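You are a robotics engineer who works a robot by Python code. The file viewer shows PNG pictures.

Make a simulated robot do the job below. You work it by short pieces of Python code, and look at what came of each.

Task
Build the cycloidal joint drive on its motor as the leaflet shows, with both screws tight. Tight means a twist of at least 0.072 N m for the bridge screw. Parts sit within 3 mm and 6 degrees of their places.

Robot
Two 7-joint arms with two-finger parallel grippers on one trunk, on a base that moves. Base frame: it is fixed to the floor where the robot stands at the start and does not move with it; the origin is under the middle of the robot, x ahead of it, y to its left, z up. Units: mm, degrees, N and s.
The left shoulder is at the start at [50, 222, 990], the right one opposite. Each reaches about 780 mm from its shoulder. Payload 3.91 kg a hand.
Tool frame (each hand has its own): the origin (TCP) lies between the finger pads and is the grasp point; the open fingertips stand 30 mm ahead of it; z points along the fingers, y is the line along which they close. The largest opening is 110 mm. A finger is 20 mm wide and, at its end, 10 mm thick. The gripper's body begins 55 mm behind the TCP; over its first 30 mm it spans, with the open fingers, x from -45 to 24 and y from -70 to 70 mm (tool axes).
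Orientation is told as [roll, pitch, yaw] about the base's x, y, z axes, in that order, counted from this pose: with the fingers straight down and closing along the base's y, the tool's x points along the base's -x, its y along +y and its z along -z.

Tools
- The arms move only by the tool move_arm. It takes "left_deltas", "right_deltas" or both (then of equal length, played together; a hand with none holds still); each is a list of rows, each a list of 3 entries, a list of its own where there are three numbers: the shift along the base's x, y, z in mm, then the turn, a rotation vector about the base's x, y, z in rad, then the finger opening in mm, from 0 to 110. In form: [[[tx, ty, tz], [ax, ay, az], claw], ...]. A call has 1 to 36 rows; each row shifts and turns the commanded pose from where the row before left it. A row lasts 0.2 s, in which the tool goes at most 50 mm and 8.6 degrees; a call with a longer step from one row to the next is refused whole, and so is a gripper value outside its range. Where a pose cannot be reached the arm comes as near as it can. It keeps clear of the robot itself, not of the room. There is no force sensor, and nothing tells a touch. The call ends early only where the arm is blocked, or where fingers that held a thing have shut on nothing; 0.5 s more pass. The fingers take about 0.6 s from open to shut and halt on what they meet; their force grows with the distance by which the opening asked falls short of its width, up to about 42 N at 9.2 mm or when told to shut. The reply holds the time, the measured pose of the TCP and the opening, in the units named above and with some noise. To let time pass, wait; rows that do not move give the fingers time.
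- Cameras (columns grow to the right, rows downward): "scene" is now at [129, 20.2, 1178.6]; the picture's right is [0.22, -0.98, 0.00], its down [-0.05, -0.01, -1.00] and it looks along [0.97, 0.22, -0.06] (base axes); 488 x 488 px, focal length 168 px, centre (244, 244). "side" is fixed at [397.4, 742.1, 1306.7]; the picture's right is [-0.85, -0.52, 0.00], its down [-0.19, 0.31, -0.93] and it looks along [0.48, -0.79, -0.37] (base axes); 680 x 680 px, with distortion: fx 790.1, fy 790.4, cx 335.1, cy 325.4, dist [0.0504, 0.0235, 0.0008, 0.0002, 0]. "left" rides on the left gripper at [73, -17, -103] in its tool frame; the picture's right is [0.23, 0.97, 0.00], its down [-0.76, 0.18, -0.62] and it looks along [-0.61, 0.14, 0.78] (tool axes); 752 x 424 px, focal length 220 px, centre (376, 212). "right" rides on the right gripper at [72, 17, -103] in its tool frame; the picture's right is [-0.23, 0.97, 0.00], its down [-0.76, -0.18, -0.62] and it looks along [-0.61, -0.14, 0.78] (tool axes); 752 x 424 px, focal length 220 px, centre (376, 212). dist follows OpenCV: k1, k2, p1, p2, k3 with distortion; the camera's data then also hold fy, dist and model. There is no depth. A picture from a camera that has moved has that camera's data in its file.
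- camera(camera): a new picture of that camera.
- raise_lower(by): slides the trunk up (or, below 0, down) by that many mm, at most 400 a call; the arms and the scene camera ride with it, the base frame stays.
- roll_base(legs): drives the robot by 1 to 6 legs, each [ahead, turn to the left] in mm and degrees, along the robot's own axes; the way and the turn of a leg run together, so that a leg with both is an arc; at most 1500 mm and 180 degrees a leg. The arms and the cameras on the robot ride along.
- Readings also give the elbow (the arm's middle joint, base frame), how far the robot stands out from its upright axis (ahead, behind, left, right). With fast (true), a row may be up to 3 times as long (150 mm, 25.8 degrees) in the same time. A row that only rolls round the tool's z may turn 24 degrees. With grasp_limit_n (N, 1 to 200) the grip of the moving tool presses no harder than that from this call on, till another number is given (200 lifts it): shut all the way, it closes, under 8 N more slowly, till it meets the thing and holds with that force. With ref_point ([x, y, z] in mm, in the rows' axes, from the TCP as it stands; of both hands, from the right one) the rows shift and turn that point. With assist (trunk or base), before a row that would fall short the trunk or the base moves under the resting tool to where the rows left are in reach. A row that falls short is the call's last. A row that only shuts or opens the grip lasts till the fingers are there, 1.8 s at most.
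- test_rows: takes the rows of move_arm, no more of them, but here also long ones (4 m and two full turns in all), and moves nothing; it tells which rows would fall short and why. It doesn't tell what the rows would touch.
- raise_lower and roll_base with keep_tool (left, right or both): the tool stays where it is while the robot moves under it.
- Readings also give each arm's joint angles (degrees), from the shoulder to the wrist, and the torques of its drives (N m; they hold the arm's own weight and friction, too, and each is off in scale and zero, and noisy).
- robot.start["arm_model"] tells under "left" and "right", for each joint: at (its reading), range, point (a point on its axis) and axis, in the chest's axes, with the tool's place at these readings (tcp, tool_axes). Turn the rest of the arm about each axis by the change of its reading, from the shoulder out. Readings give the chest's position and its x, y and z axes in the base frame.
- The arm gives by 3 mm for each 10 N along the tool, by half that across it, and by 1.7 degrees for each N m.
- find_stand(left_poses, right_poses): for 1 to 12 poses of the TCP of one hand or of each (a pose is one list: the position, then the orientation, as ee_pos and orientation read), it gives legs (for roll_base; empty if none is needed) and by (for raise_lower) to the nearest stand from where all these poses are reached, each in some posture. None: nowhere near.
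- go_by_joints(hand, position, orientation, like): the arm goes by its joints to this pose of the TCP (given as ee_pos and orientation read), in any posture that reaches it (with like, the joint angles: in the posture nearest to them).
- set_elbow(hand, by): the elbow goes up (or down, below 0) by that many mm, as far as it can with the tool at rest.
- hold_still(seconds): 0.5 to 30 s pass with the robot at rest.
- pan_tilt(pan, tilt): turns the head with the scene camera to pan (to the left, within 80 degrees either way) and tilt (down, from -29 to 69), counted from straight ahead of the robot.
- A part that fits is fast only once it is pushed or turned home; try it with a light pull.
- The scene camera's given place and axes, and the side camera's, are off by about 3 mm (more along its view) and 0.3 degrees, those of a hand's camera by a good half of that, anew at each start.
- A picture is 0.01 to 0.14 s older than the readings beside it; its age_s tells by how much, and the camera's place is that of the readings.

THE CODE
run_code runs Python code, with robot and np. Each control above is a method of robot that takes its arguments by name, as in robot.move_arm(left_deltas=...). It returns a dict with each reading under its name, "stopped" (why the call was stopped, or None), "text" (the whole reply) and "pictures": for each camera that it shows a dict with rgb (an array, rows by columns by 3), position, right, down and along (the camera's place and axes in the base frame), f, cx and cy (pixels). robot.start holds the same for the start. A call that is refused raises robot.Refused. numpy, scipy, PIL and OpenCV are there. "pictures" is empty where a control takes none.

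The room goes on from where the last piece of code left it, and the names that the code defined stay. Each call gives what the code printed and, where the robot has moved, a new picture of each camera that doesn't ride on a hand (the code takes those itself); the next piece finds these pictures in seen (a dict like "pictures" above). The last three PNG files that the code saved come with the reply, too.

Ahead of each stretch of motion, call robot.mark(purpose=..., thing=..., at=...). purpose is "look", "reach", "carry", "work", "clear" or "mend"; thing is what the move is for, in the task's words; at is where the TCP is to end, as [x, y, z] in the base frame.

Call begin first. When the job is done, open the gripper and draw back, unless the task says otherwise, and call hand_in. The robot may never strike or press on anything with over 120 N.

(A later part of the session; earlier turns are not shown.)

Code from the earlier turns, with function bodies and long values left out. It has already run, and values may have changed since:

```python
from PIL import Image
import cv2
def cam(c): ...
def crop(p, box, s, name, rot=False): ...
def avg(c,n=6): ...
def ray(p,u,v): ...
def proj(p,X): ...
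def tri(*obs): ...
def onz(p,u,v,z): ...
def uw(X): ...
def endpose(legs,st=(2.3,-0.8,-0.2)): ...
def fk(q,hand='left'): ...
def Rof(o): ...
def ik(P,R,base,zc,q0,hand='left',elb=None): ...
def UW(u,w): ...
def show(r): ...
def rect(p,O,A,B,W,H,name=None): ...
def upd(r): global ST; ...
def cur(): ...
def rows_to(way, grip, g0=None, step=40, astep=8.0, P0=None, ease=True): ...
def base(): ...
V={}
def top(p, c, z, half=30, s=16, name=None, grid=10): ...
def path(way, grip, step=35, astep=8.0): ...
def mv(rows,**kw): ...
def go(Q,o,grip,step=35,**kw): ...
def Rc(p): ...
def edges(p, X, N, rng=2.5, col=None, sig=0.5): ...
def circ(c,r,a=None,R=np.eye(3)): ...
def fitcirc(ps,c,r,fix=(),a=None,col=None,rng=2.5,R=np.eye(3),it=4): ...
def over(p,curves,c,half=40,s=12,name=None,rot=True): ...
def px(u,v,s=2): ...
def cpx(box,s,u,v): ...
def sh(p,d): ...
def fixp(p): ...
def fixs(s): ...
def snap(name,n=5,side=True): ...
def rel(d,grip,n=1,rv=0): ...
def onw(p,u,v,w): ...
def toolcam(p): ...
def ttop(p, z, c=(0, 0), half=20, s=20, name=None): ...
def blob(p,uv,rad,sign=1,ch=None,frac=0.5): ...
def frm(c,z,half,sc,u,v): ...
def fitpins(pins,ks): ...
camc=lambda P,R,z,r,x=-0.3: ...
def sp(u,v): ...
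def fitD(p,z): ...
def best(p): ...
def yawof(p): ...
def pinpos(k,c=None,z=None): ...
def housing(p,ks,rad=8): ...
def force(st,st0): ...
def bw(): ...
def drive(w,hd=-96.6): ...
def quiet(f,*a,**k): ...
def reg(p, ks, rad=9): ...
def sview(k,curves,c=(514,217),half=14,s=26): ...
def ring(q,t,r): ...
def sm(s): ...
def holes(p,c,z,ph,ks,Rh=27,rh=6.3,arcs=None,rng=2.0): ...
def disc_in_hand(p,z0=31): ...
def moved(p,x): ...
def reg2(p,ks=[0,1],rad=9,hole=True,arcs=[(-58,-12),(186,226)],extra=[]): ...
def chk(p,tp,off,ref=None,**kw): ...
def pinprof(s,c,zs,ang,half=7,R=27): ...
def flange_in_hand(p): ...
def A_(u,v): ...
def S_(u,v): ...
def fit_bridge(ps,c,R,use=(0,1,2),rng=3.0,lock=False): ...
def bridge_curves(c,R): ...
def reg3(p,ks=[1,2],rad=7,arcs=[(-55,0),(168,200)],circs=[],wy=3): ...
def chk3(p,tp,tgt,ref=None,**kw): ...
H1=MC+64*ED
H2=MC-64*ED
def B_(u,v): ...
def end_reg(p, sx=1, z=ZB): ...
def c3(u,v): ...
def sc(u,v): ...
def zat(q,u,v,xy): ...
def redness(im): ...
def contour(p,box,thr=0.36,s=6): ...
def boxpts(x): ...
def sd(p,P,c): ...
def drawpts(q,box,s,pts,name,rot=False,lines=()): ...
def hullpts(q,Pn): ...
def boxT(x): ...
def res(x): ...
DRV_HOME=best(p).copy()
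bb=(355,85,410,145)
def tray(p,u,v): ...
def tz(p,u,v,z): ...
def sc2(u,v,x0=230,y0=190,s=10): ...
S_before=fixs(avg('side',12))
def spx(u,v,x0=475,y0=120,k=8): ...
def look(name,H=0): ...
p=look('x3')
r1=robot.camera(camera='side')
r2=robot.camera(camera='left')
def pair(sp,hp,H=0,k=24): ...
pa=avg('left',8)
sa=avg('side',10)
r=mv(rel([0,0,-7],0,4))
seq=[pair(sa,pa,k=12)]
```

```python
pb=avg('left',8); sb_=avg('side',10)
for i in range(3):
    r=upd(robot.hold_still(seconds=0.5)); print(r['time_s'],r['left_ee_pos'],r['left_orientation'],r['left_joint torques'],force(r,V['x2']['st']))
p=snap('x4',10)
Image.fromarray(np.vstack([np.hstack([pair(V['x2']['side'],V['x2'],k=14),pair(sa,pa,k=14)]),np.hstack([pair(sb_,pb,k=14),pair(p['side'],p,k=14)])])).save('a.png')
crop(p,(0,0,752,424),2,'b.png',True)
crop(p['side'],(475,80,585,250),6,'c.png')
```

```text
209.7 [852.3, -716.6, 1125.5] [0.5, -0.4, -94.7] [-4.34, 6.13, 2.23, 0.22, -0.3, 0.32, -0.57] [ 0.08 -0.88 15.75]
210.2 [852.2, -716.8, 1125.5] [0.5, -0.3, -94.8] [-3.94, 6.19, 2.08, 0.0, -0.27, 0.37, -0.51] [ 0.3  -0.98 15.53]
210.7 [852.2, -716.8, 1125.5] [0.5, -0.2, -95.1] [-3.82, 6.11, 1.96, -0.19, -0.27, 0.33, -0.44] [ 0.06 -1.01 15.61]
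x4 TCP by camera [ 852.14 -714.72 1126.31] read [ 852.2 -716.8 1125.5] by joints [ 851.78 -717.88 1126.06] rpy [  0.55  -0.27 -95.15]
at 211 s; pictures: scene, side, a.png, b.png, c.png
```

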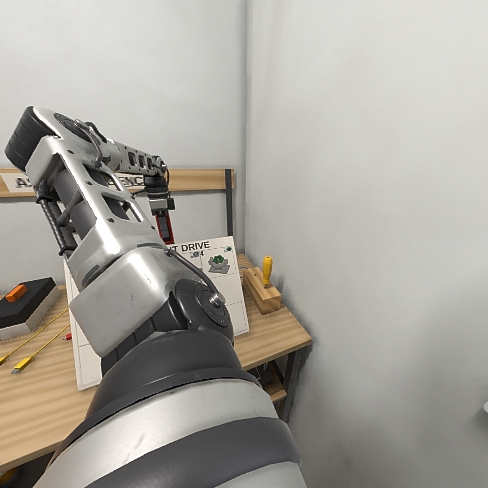

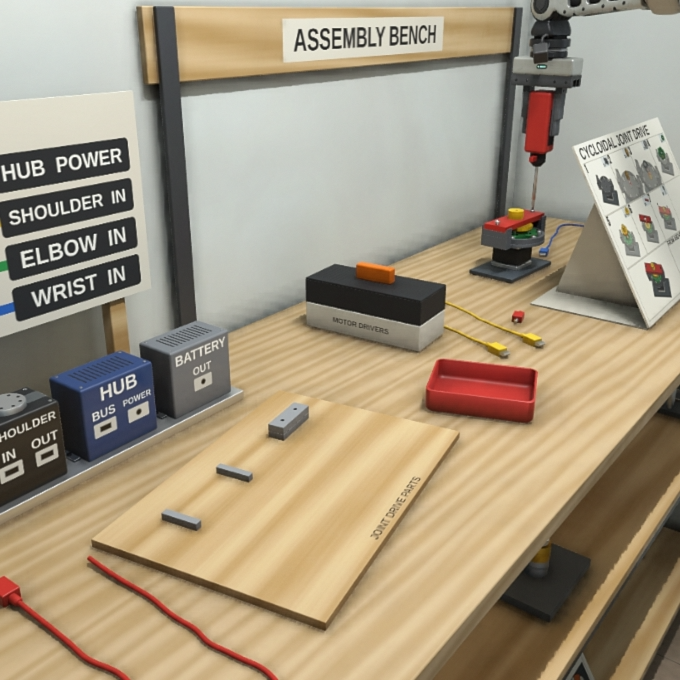

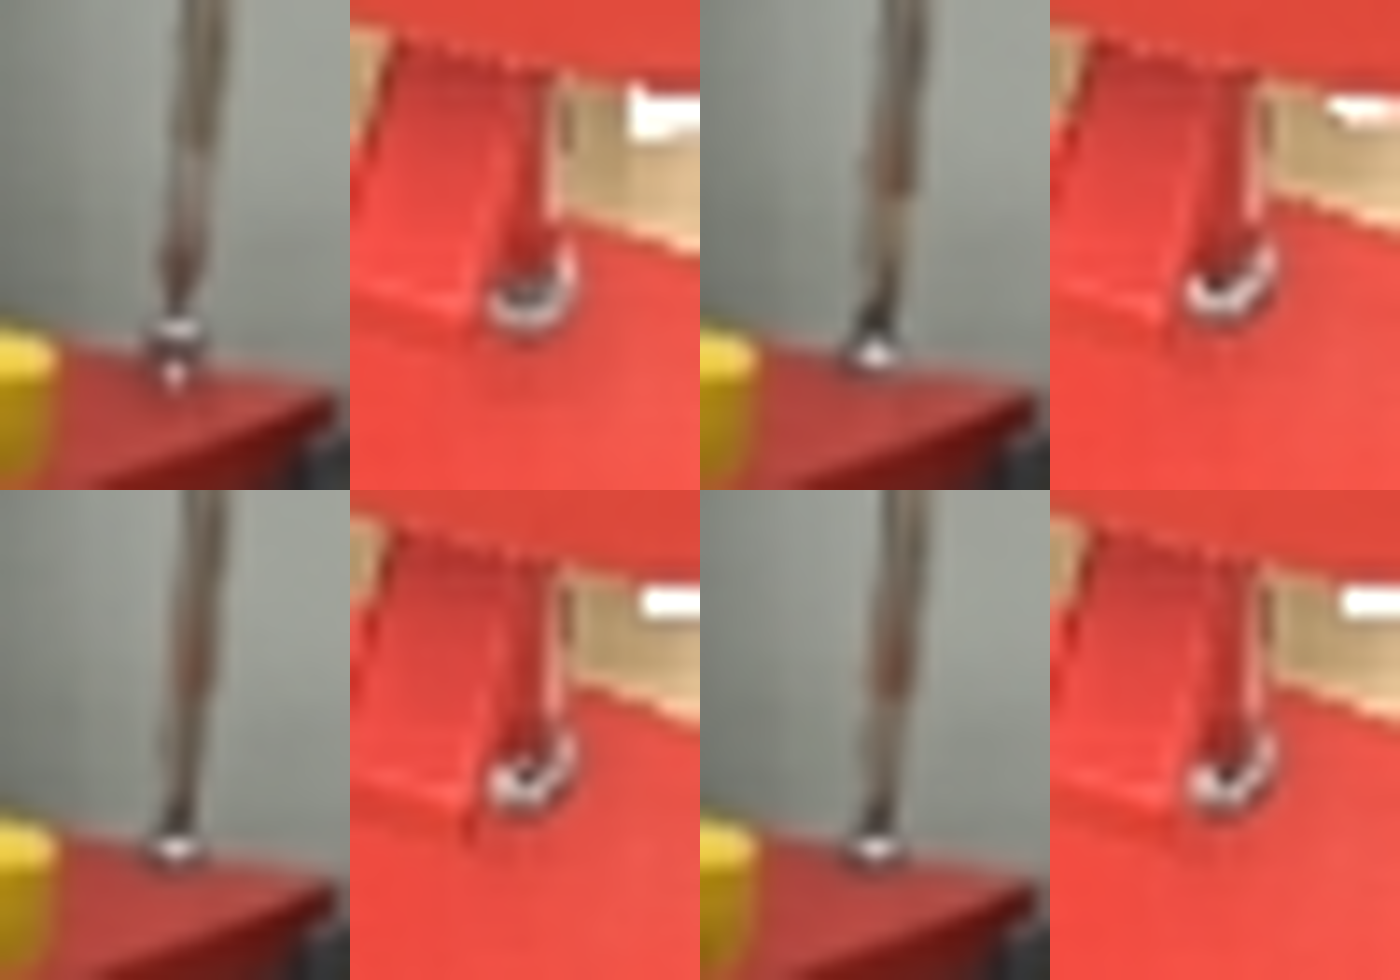

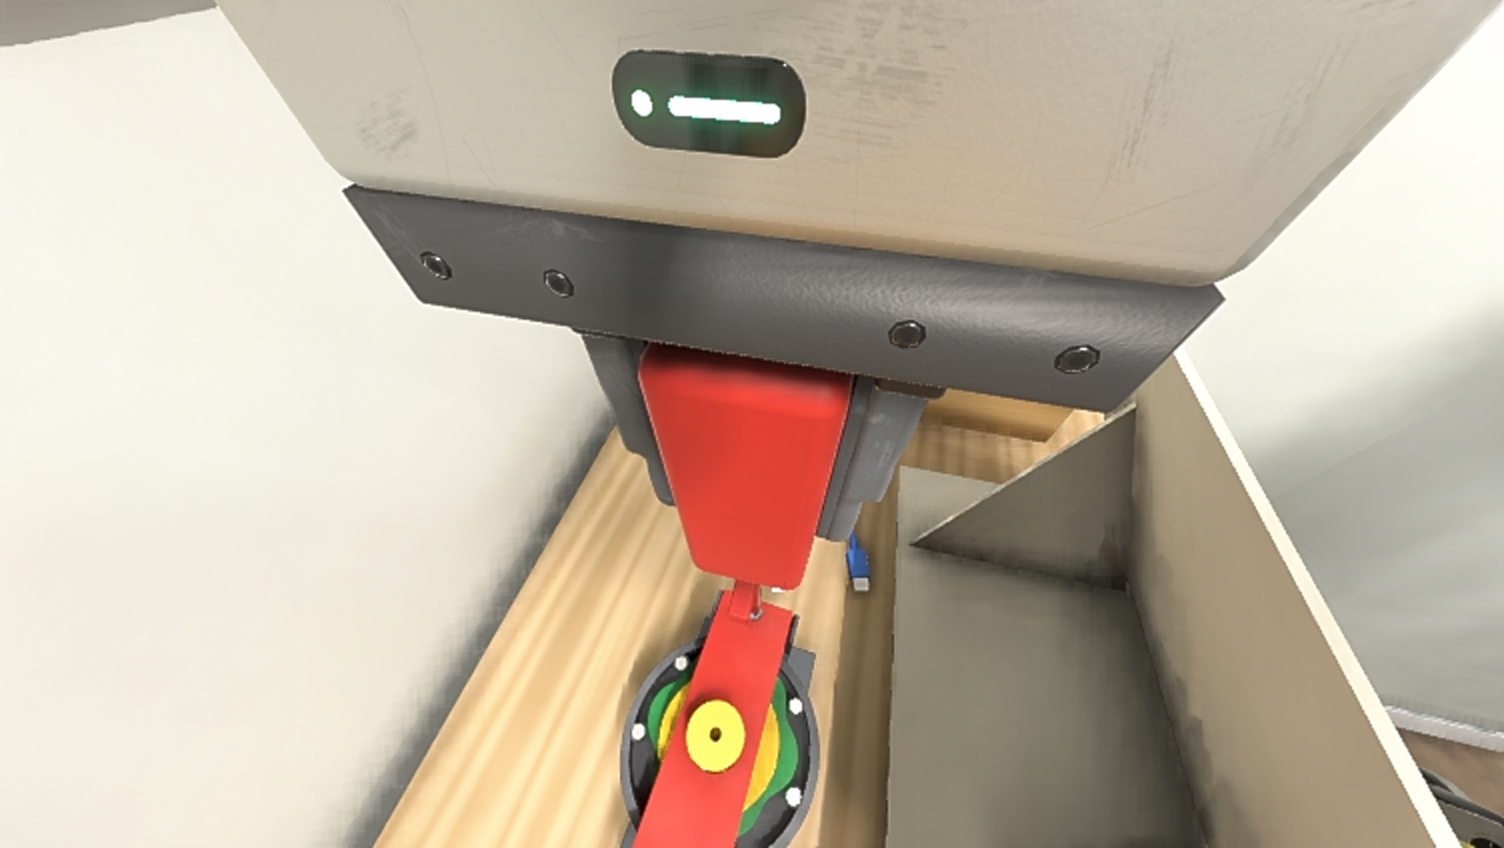

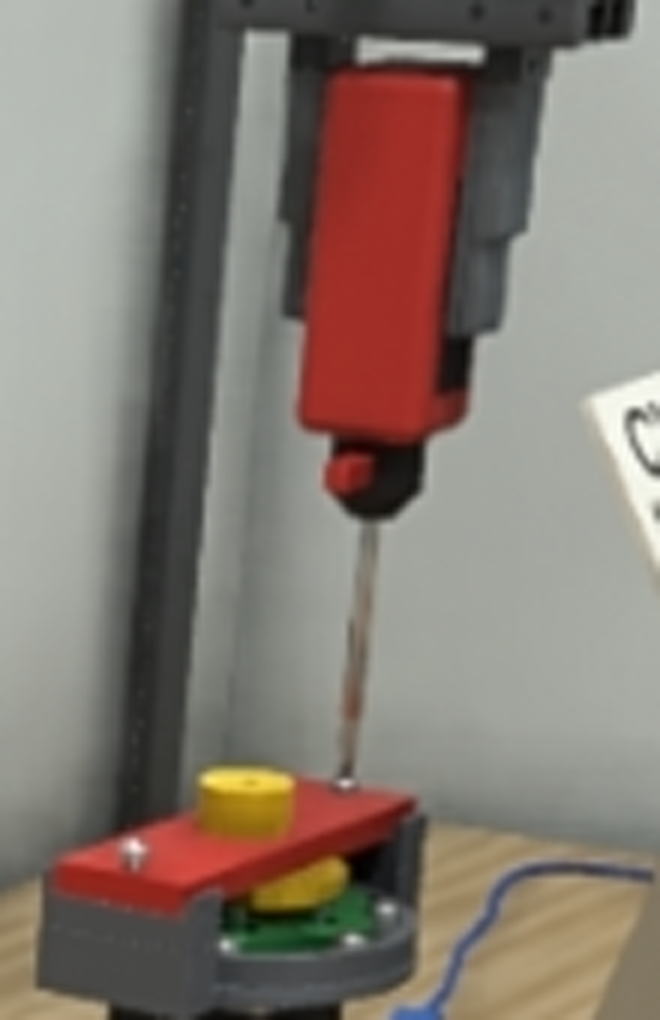

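```python
robot.mark(purpose='carry',thing='power screwdriver to the near bridge screw',at=[876.2,-591.3,1145])
d=np.r_[np.array(H2[:2])-np.array(H1[:2]),0]
rows=rel([0,0,12],0,1)+rel([0,0,15],0,1)+rel(d*0.12+[0,0,8],0,1)+rel(d*0.76,0,3)+rel(d*0.12+[0,0,-4],0,1)+rel([0,0,-4],0,1)
mv(rows)
p=look('y1',1)
crop(p,(0,0,752,424),2,'b.png',True)
crop(p['side'],(475,120,565,250),8,'c.png')
```

```text
stop: None t 212.5 P [876.6, -590.6, 1143.3] o [0.0, 0.0, -96.0] g 41.8 
   q [46.3, 138.8, -88.3, 46.3, -47.4, 92.6, 89.6] tq [-7.69, 10.76, 4.26, -3.01, -0.06, 0.09, 0.01] elb [586.2, -576.5, 1307.8] chest [145.9, -629.7, 1160.7]
y1 TCP by camera [ 875.01 -590.94 1144.88] read [ 876.6 -590.6 1143.3] by joints [ 875.17 -591.61 1143.2 ] rpy [ -0.04   0.09 -96.04]
at 213 s; pictures: scene, side, a.png, b.png, c.png
```

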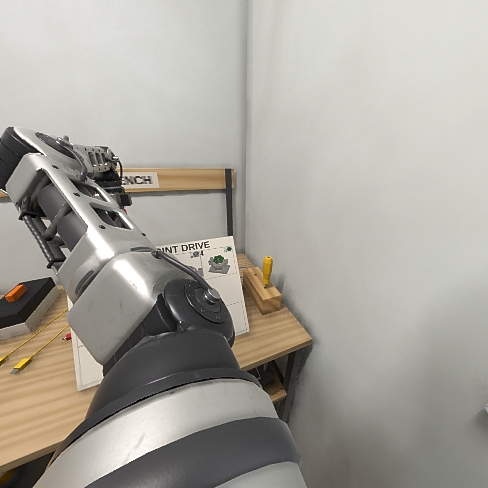

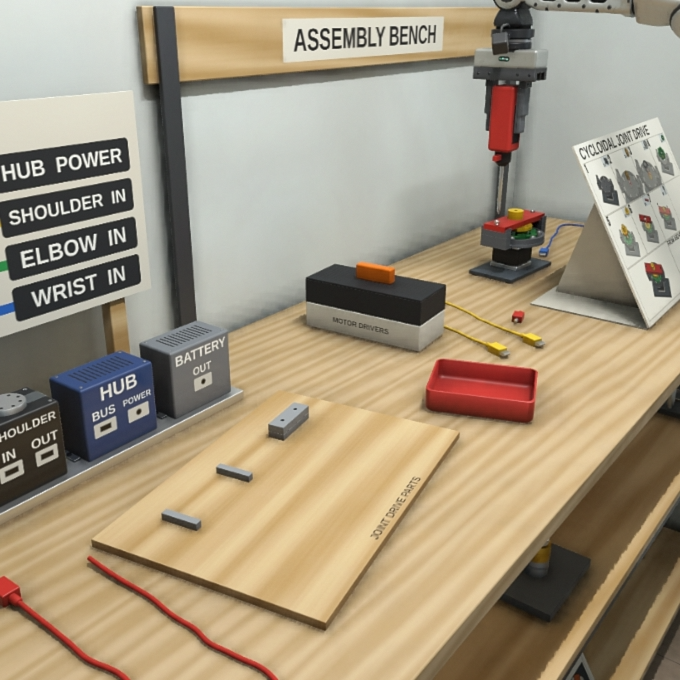

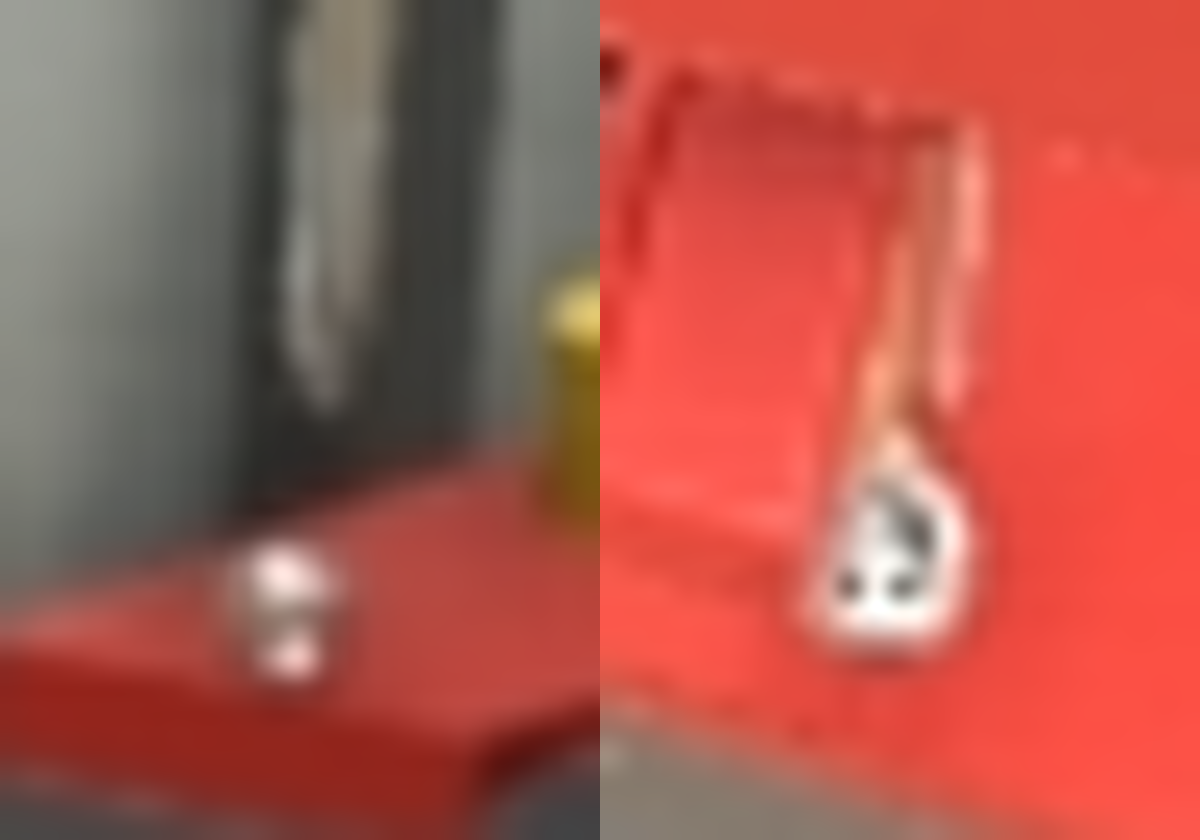

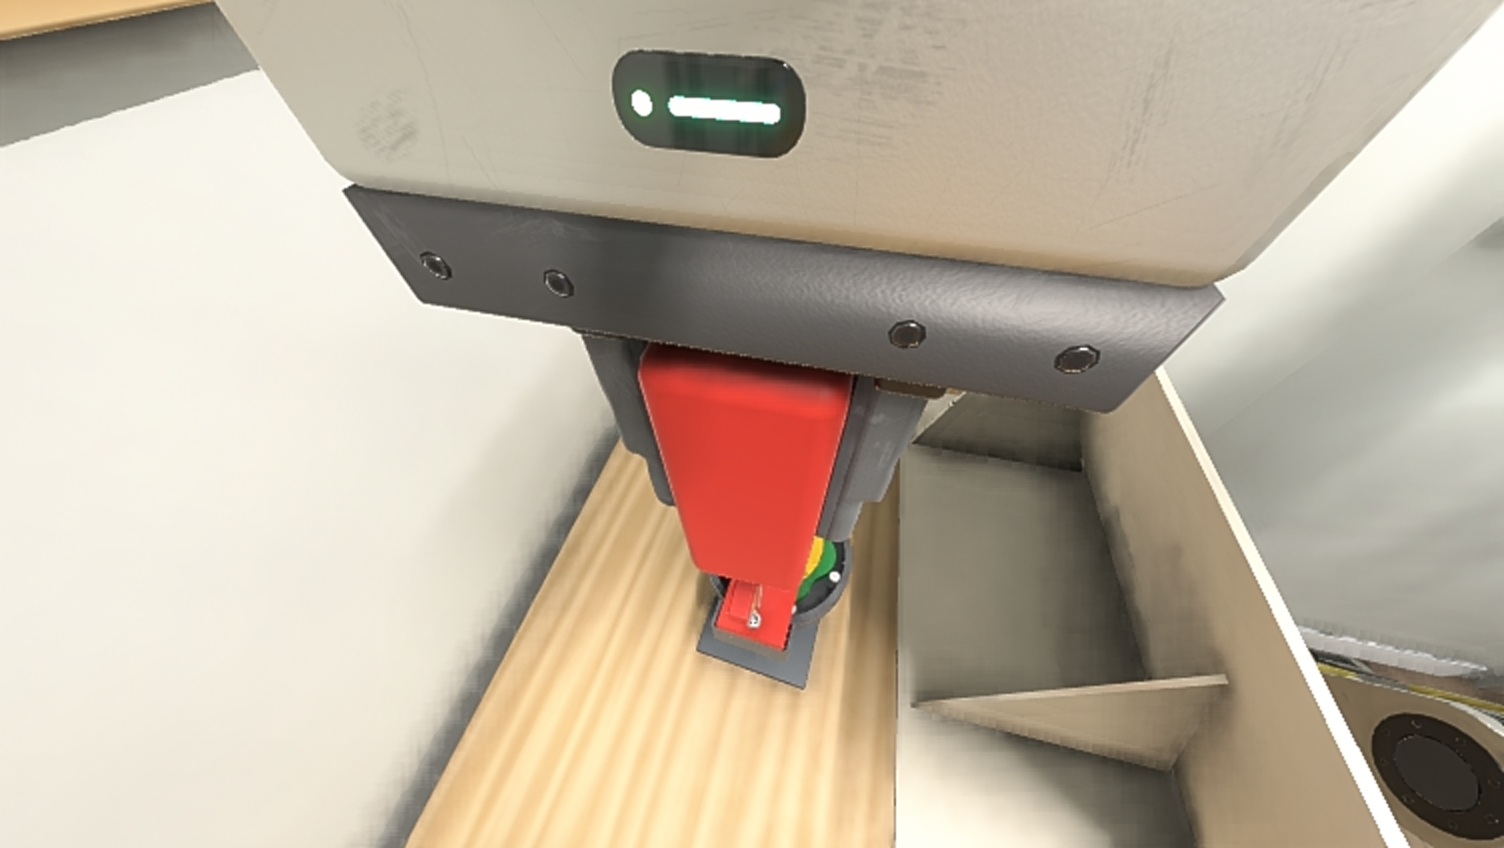

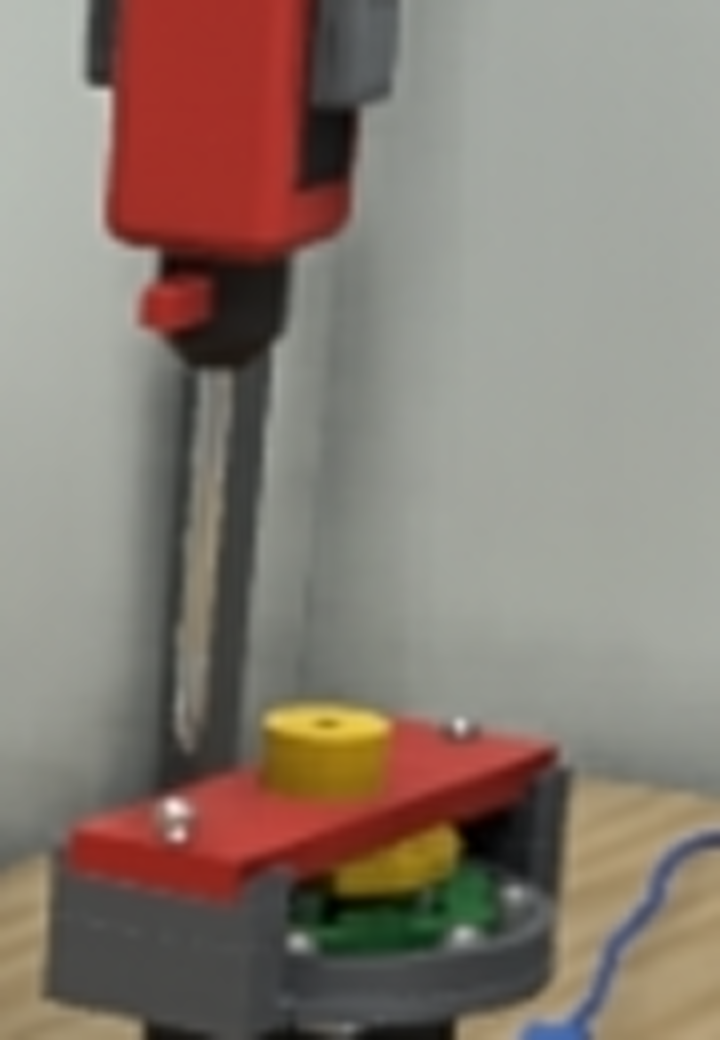

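```python
p=V['y1']; s=p['side']; P=best(p)
for n,a in [('tip',(325,414)),('headtop',(289,566)),('head',(287,595)),('foot',(288,672))]:
    print(n,zat(s,*spx(*a,485,197,24),H2).round(2))
print(zat(s,*spx(216,372),H2).round(2))
print('tip',tz(p,374.0,117.2,172.7).round(2),'head',tz(p,374.5,113.4,172.7+11.3+1).round(2))
crop(p,(365,105,385,130),36,'b.png',True)
a=cv2.resize(S_before['rgb'][195:295,460:560],None,fx=7,fy=7,interpolation=cv2.INTER_CUBIC); b=cv2.resize(s['rgb'][195:295,460:560],None,fx=7,fy=7,interpolation=cv2.INTER_CUBIC)
Image.fromarray(np.hstack([a,b])).save('a.png')
```

```text
tip [ 875.71 -593.97  968.97]
headtop [ 877.36 -593.38  957.33]
head [ 877.34 -593.38  955.12]
foot [ 876.86 -593.56  949.26]
[ 876.2  -593.8  1053.66]
tip [ -2.03   0.1  172.7 ] head [ -0.88   0.4  185.  ]
at 213 s; pictures: b.png, a.png
```

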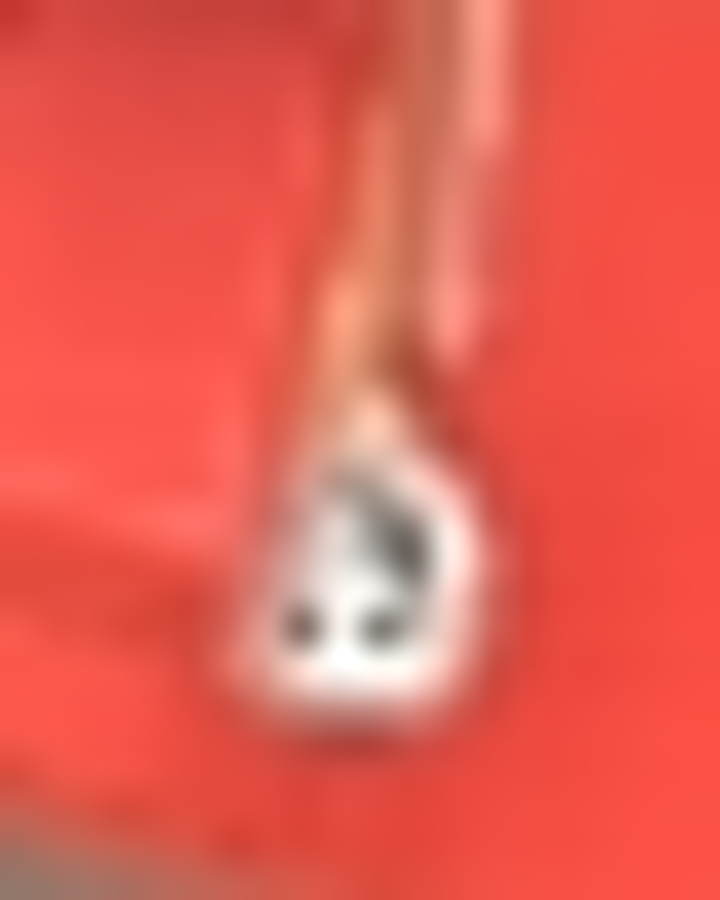

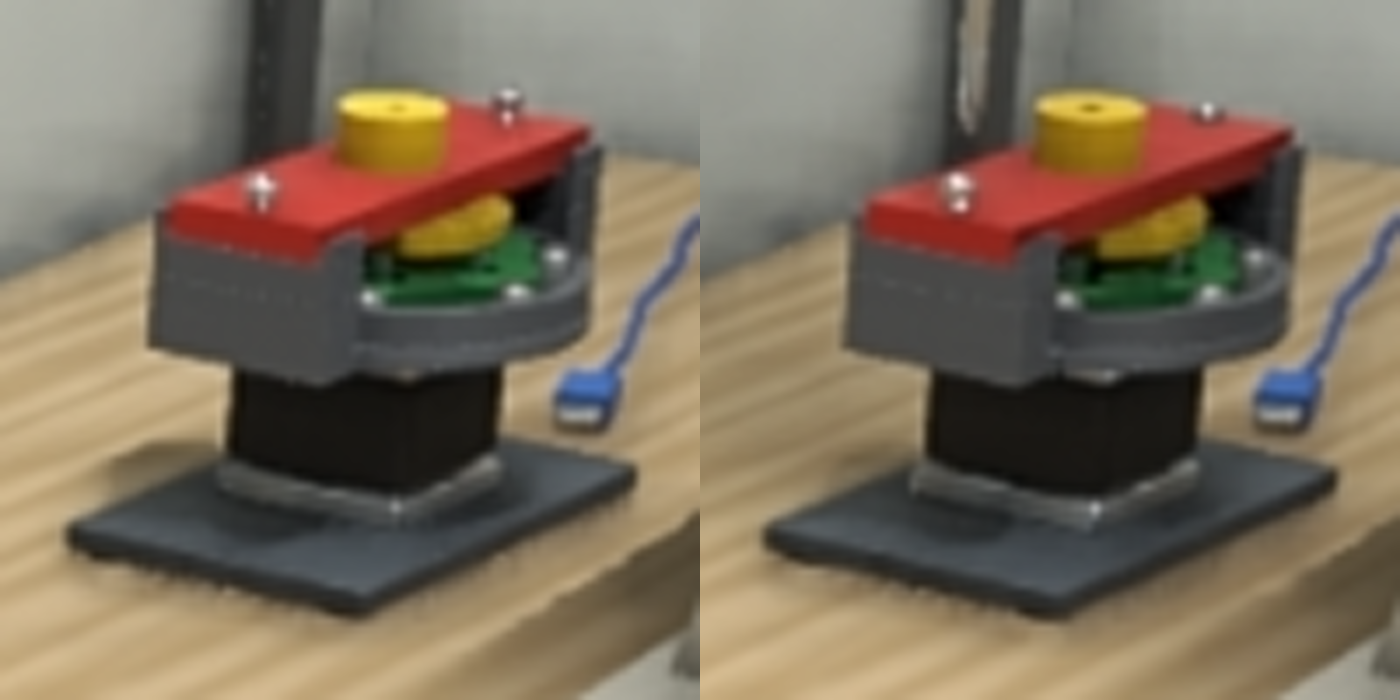

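```python
robot.mark(purpose='work',thing='near bridge screw',at=[876.6,-590.0,1118])
mv(rel([0.9,1.1,-6],0,1)+rel([0,0,-4.5],0,1))
p=look('y2',1); print(force(p['st'],V['y1']['st']))
```

```text
stop: None t 213.2 P [877.4, -589.8, 1134.0] o [0.0, 0.0, -95.9] g 41.8 
   q [47.3, 138.7, -89.4, 47.5, -47.7, 91.1, 90.0] tq [-7.9, 10.68, 4.45, -3.03, -0.05, 0.1, 0.0] elb [588.1, -574.6, 1303.5] chest [146.0, -629.7, 1160.7]
y2 TCP by camera [ 877.64 -589.95 1134.17] read [ 877.4 -589.8 1134. ] by joints [ 876.5  -590.89 1132.41] rpy [  0.03   0.19 -95.91]
[ 0.04  0.14 -0.39]
at 213 s; pictures: scene, side, a.png
```

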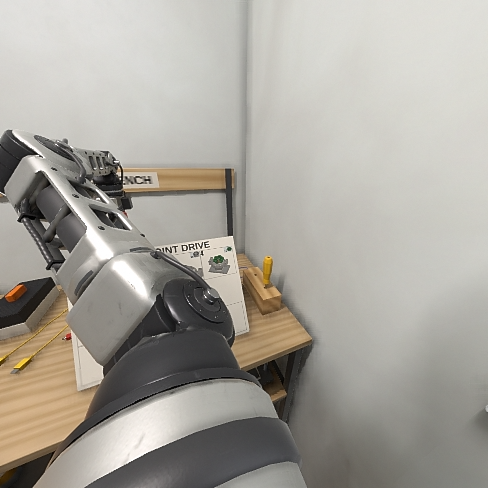

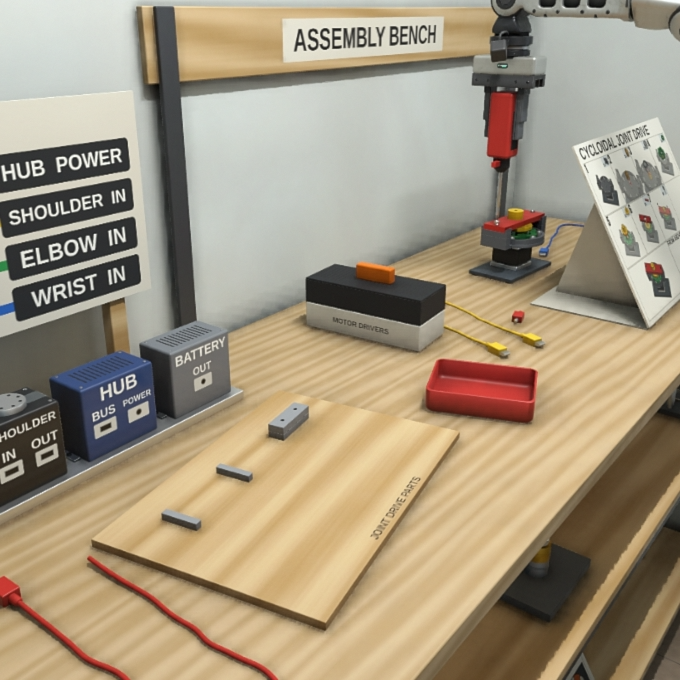

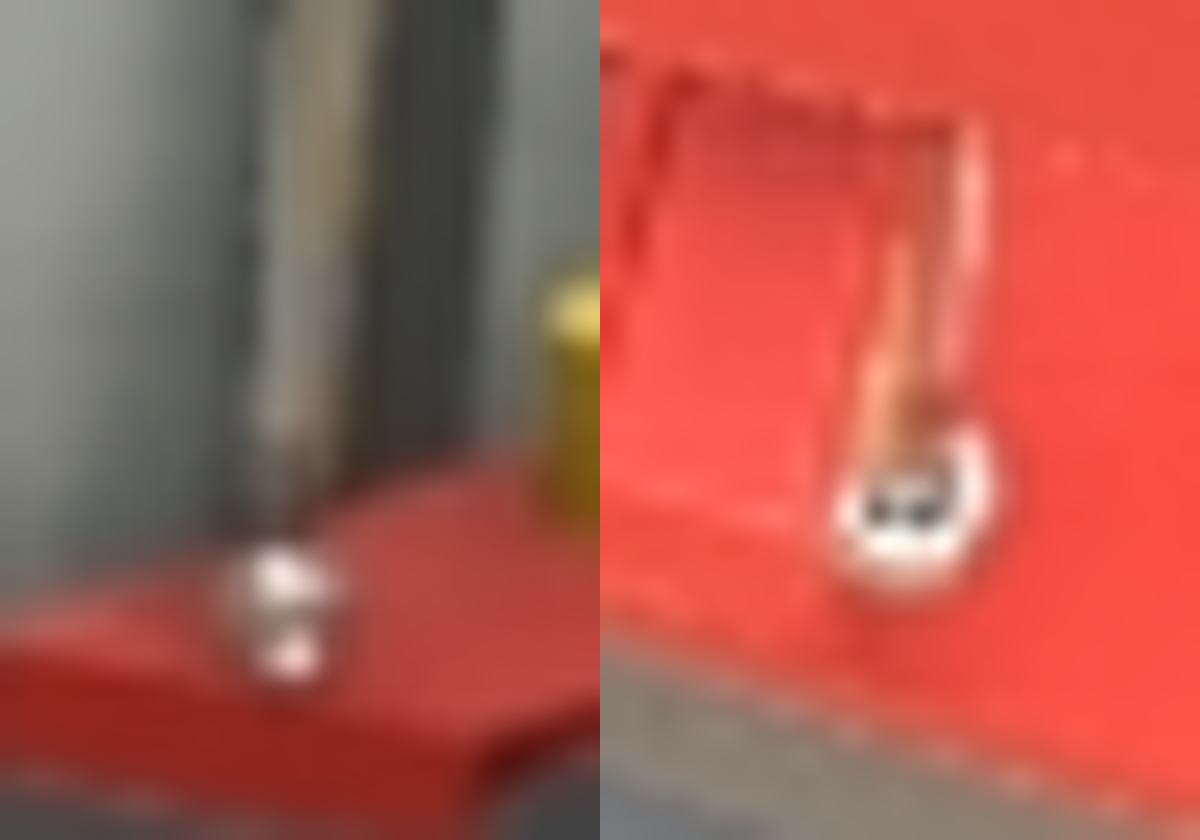

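```python
r=mv(rel([-0.15,0.6,-2],0,1)+rel([0,0,-6],0,3)+rel([0,0,-7.5],0,12))
print(force(r,V['y2']['st']))
for i in range(16):
    if r['left_joint torques'][6]<-0.3: break
    r=upd(robot.hold_still(seconds=0.5)); print(r['time_s'],r['left_ee_pos'],r['left_orientation'],r['left_joint torques'],force(r,V['y2']['st']))
Image.fromarray(pair(cam('side'),cam('left'),1)).save('a.png')
```

```text
stop: None t 216.7 P [875.8, -589.3, 1127.4] o [0.3, -0.3, -95.7] g 41.8 
   q [48.2, 139.1, -90.2, 48.8, -47.8, 89.8, 90.5] tq [-5.03, 5.4, 1.44, -0.21, -0.26, -0.07, -0.02] elb [587.9, -570.8, 1303.2] chest [144.3, -629.8, 1162.5]
[-1.12 -0.95 16.64]
217.6 [874.8, -588.5, 1125.9] [0.2, -0.2, -95.5] [-5.85, 5.92, 2.18, -1.08, -0.21, 0.06, -0.15] [-0.49 -0.68 12.9 ]
218.5 [875.1, -588.4, 1125.9] [0.3, -0.3, -94.5] [-5.6, 6.31, 2.65, -0.39, -0.33, 0.08, -0.68] [-0.33 -0.82 13.14]
at 218 s; pictures: scene, side, a.png
```

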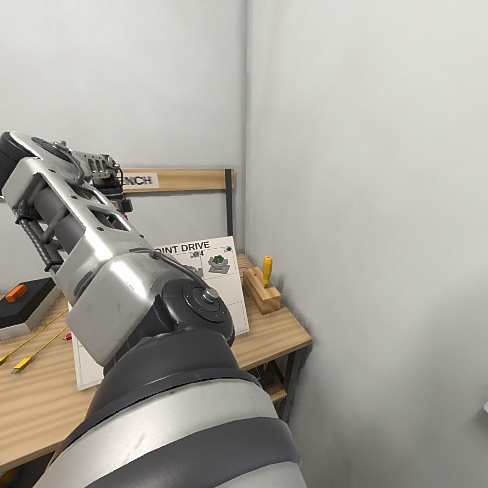

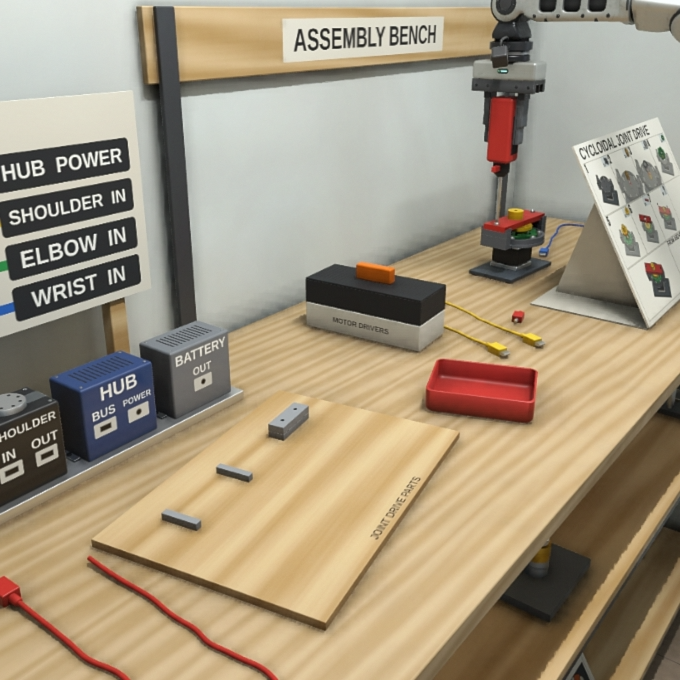

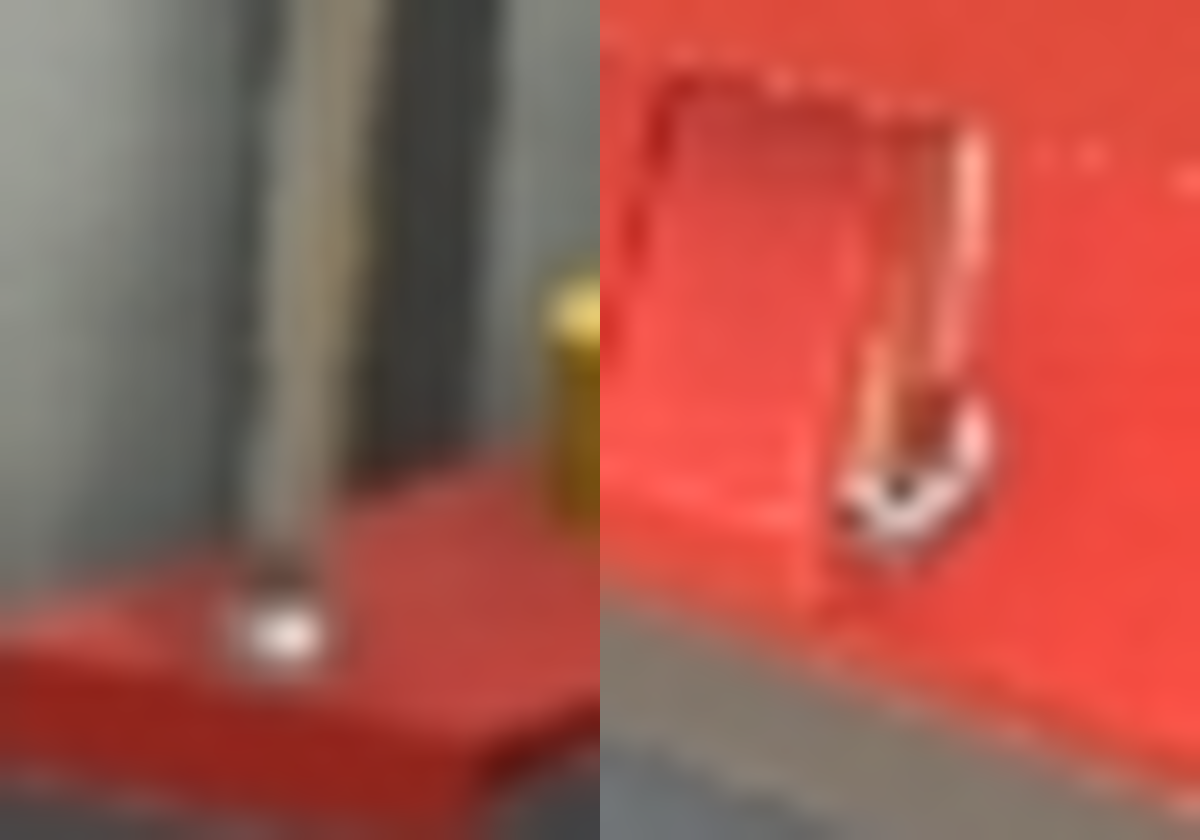

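```python
robot.mark(purpose='carry',thing='power screwdriver back to its block',at=[710.5,-1007.2,1030])
P0=best(V['y2'])+[-0.15,0.6,-15.5]
pts=[P0,P0+[0,0,12],P0+[0,0,28],np.r_[UW(932,-510),1160],np.r_[UW(925,-660),1163],np.r_[UW(895,-800),1155],np.r_[UW(855,-885),1135],np.r_[UW(828,-916),1118],np.array([710.6,-1007.6,1107])]
rows=[]
for a,b in zip(pts[:-1],pts[1:]):
    rows+=rel(b-a,0,int(np.ceil(np.linalg.norm(b-a)/38)))
print(len(rows),robot.test_rows(left_deltas=rows)['text'])
mv(rows)
p=snap('z1',10)
crop(p,(0,0,752,424),2,'a.png',True)
crop(p,bb,16,'b.png',True)
a=cv2.resize(S_before['rgb'][195:295,460:560],None,fx=7,fy=7,interpolation=cv2.INTER_CUBIC); b=cv2.resize(p['side']['rgb'][195:295,460:560],None,fx=7,fy=7,interpolation=cv2.INTER_CUBIC)
Image.fromarray(np.hstack([a,b])).save('c.png')
```

```text
17 every row is in reach
stop: None t 222.3 P [708.6, -1007.3, 1108.3] o [0.0, 0.1, -96.0] g 41.8 
   q [-4.8, 135.7, -32.9, 77.7, -34.3, 73.3, 147.1] tq [5.66, 12.94, 4.0, -4.02, -0.02, 0.06, 0.0] elb [573.3, -763.8, 1365.4] chest [146.2, -629.6, 1161.1]
z1 TCP by camera [  709.03 -1006.77  1108.43] read [  708.6 -1007.3  1108.3] by joints [  708.92 -1008.38  1107.63] rpy [ -0.05   0.12 -95.95]
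at 222 s; pictures: scene, side, a.png, b.png, c.png
```

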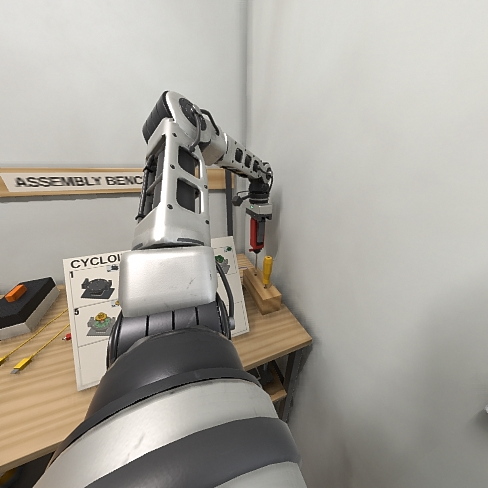

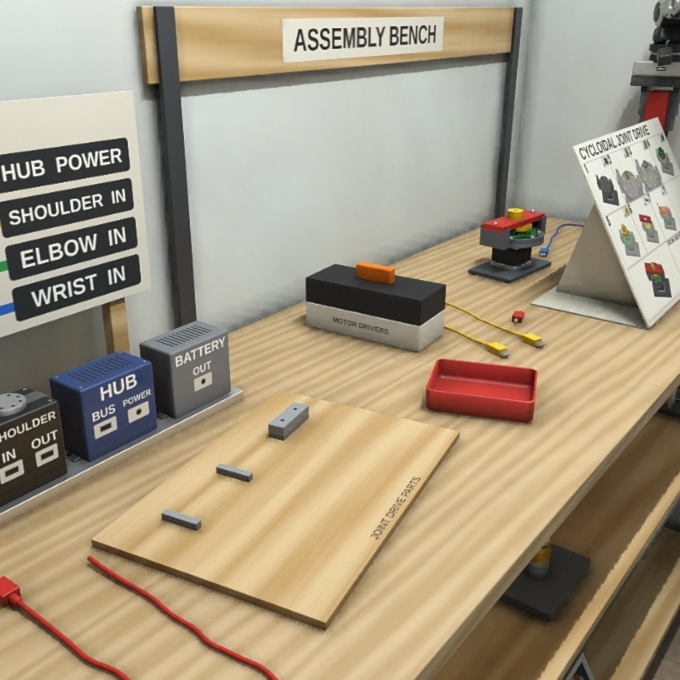

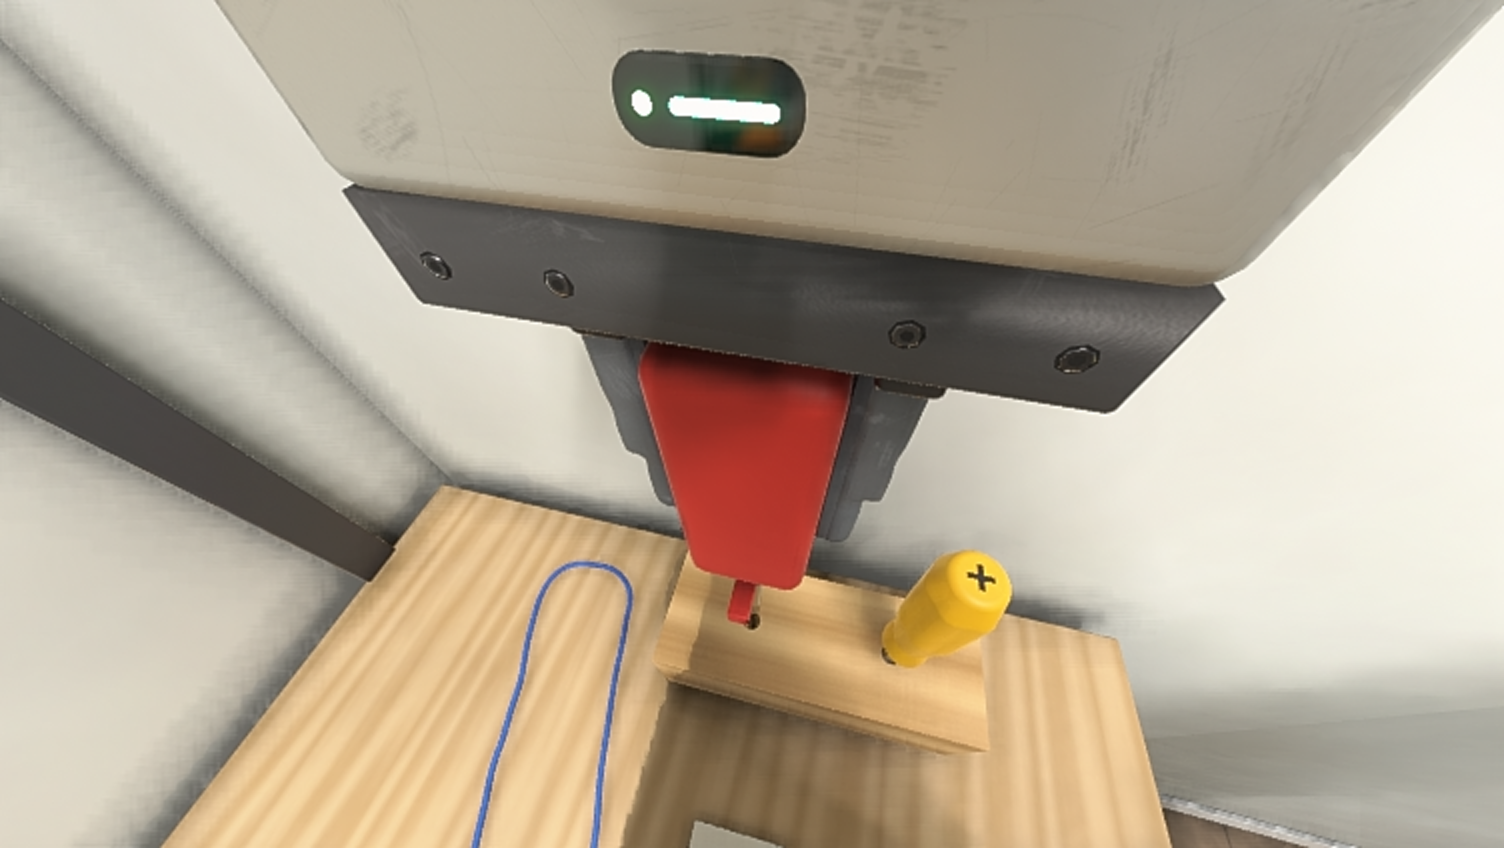

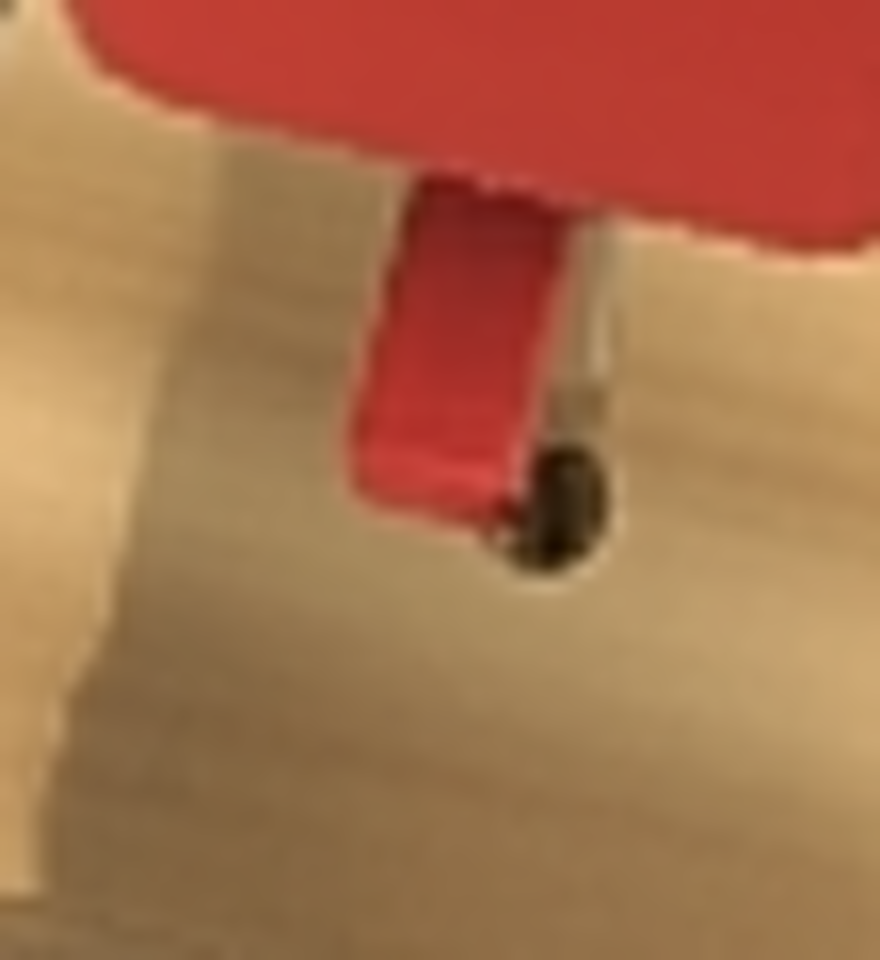

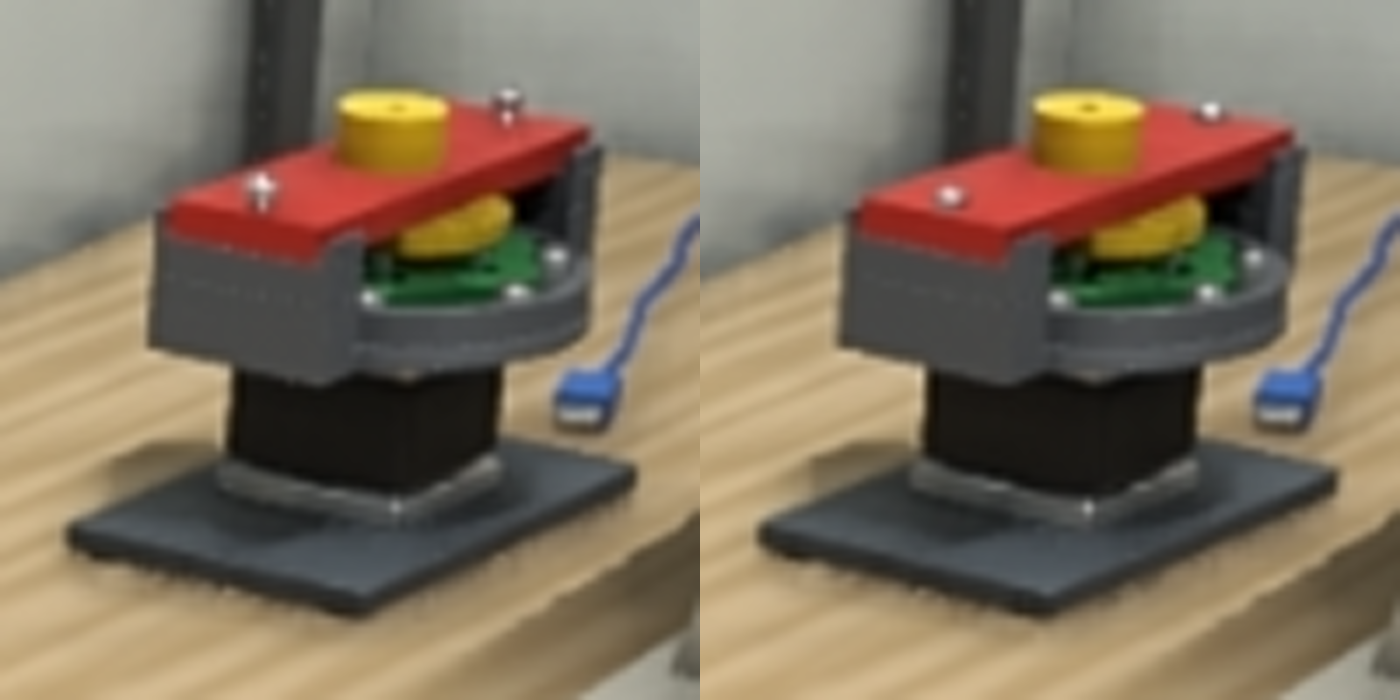

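```python
p=V['z1']
h=tz(p,*cpx(bb,16,541,505),188.1); t=tz(p,*cpx(bb,16,568,432),172.7); print(h,t)
d=p['Rt']@(h-t); print(d, DRV_HOME-best(p))
dxy=np.clip((d[:2]+(DRV_HOME-best(p))[:2])/2,-3,3); print(dxy)
dz=DRV_HOME[2]-best(p)[2]
r=mv(rel([dxy[0],dxy[1],-7],0,1)+rel([0,0,-16],0,2)+rel([0,0,dz+23+8],0,3)+rel([0,0,-8],0,2))
p=snap('z2',8); print(force(r,V['w4']['st']))
Image.fromarray(np.hstack([cv2.resize(q['rgb'][40:260,200:460],None,fx=3,fy=3,interpolation=cv2.INTER_CUBIC)[::-1,::-1] for q in (V['w4'],p)])).save('a.png')
C11=avg('scene',6); crop(C11,(220,190,300,290),10,'c.png')
```

```text
[ -0.82   1.92 188.1 ] [ -2.38   0.21 172.7 ]
[  1.85   1.41 -15.4 ] [  1.29   0.44 -78.68]
[1.57 0.92]
stop: None t 224.1 P [710.3, -1006.2, 1029.0] o [0.0, 0.1, -96.0] g 41.8 
   q [-8.8, 130.4, -34.8, 82.6, -37.0, 62.0, 148.9] tq [5.49, 12.65, 4.08, -3.65, -0.05, 0.15, -0.02] elb [586.2, -775.9, 1340.2] chest [146.3, -629.7, 1161.1]
z2 TCP by camera [  711.58 -1006.33  1030.06] read [  710.3 -1006.2  1029. ] by joints [  711.34 -1007.83  1029.69] rpy [  0.07   0.05 -95.98]
[-0.32  0.02 -2.98]
at 224 s; pictures: scene, side, a.png, c.png
```

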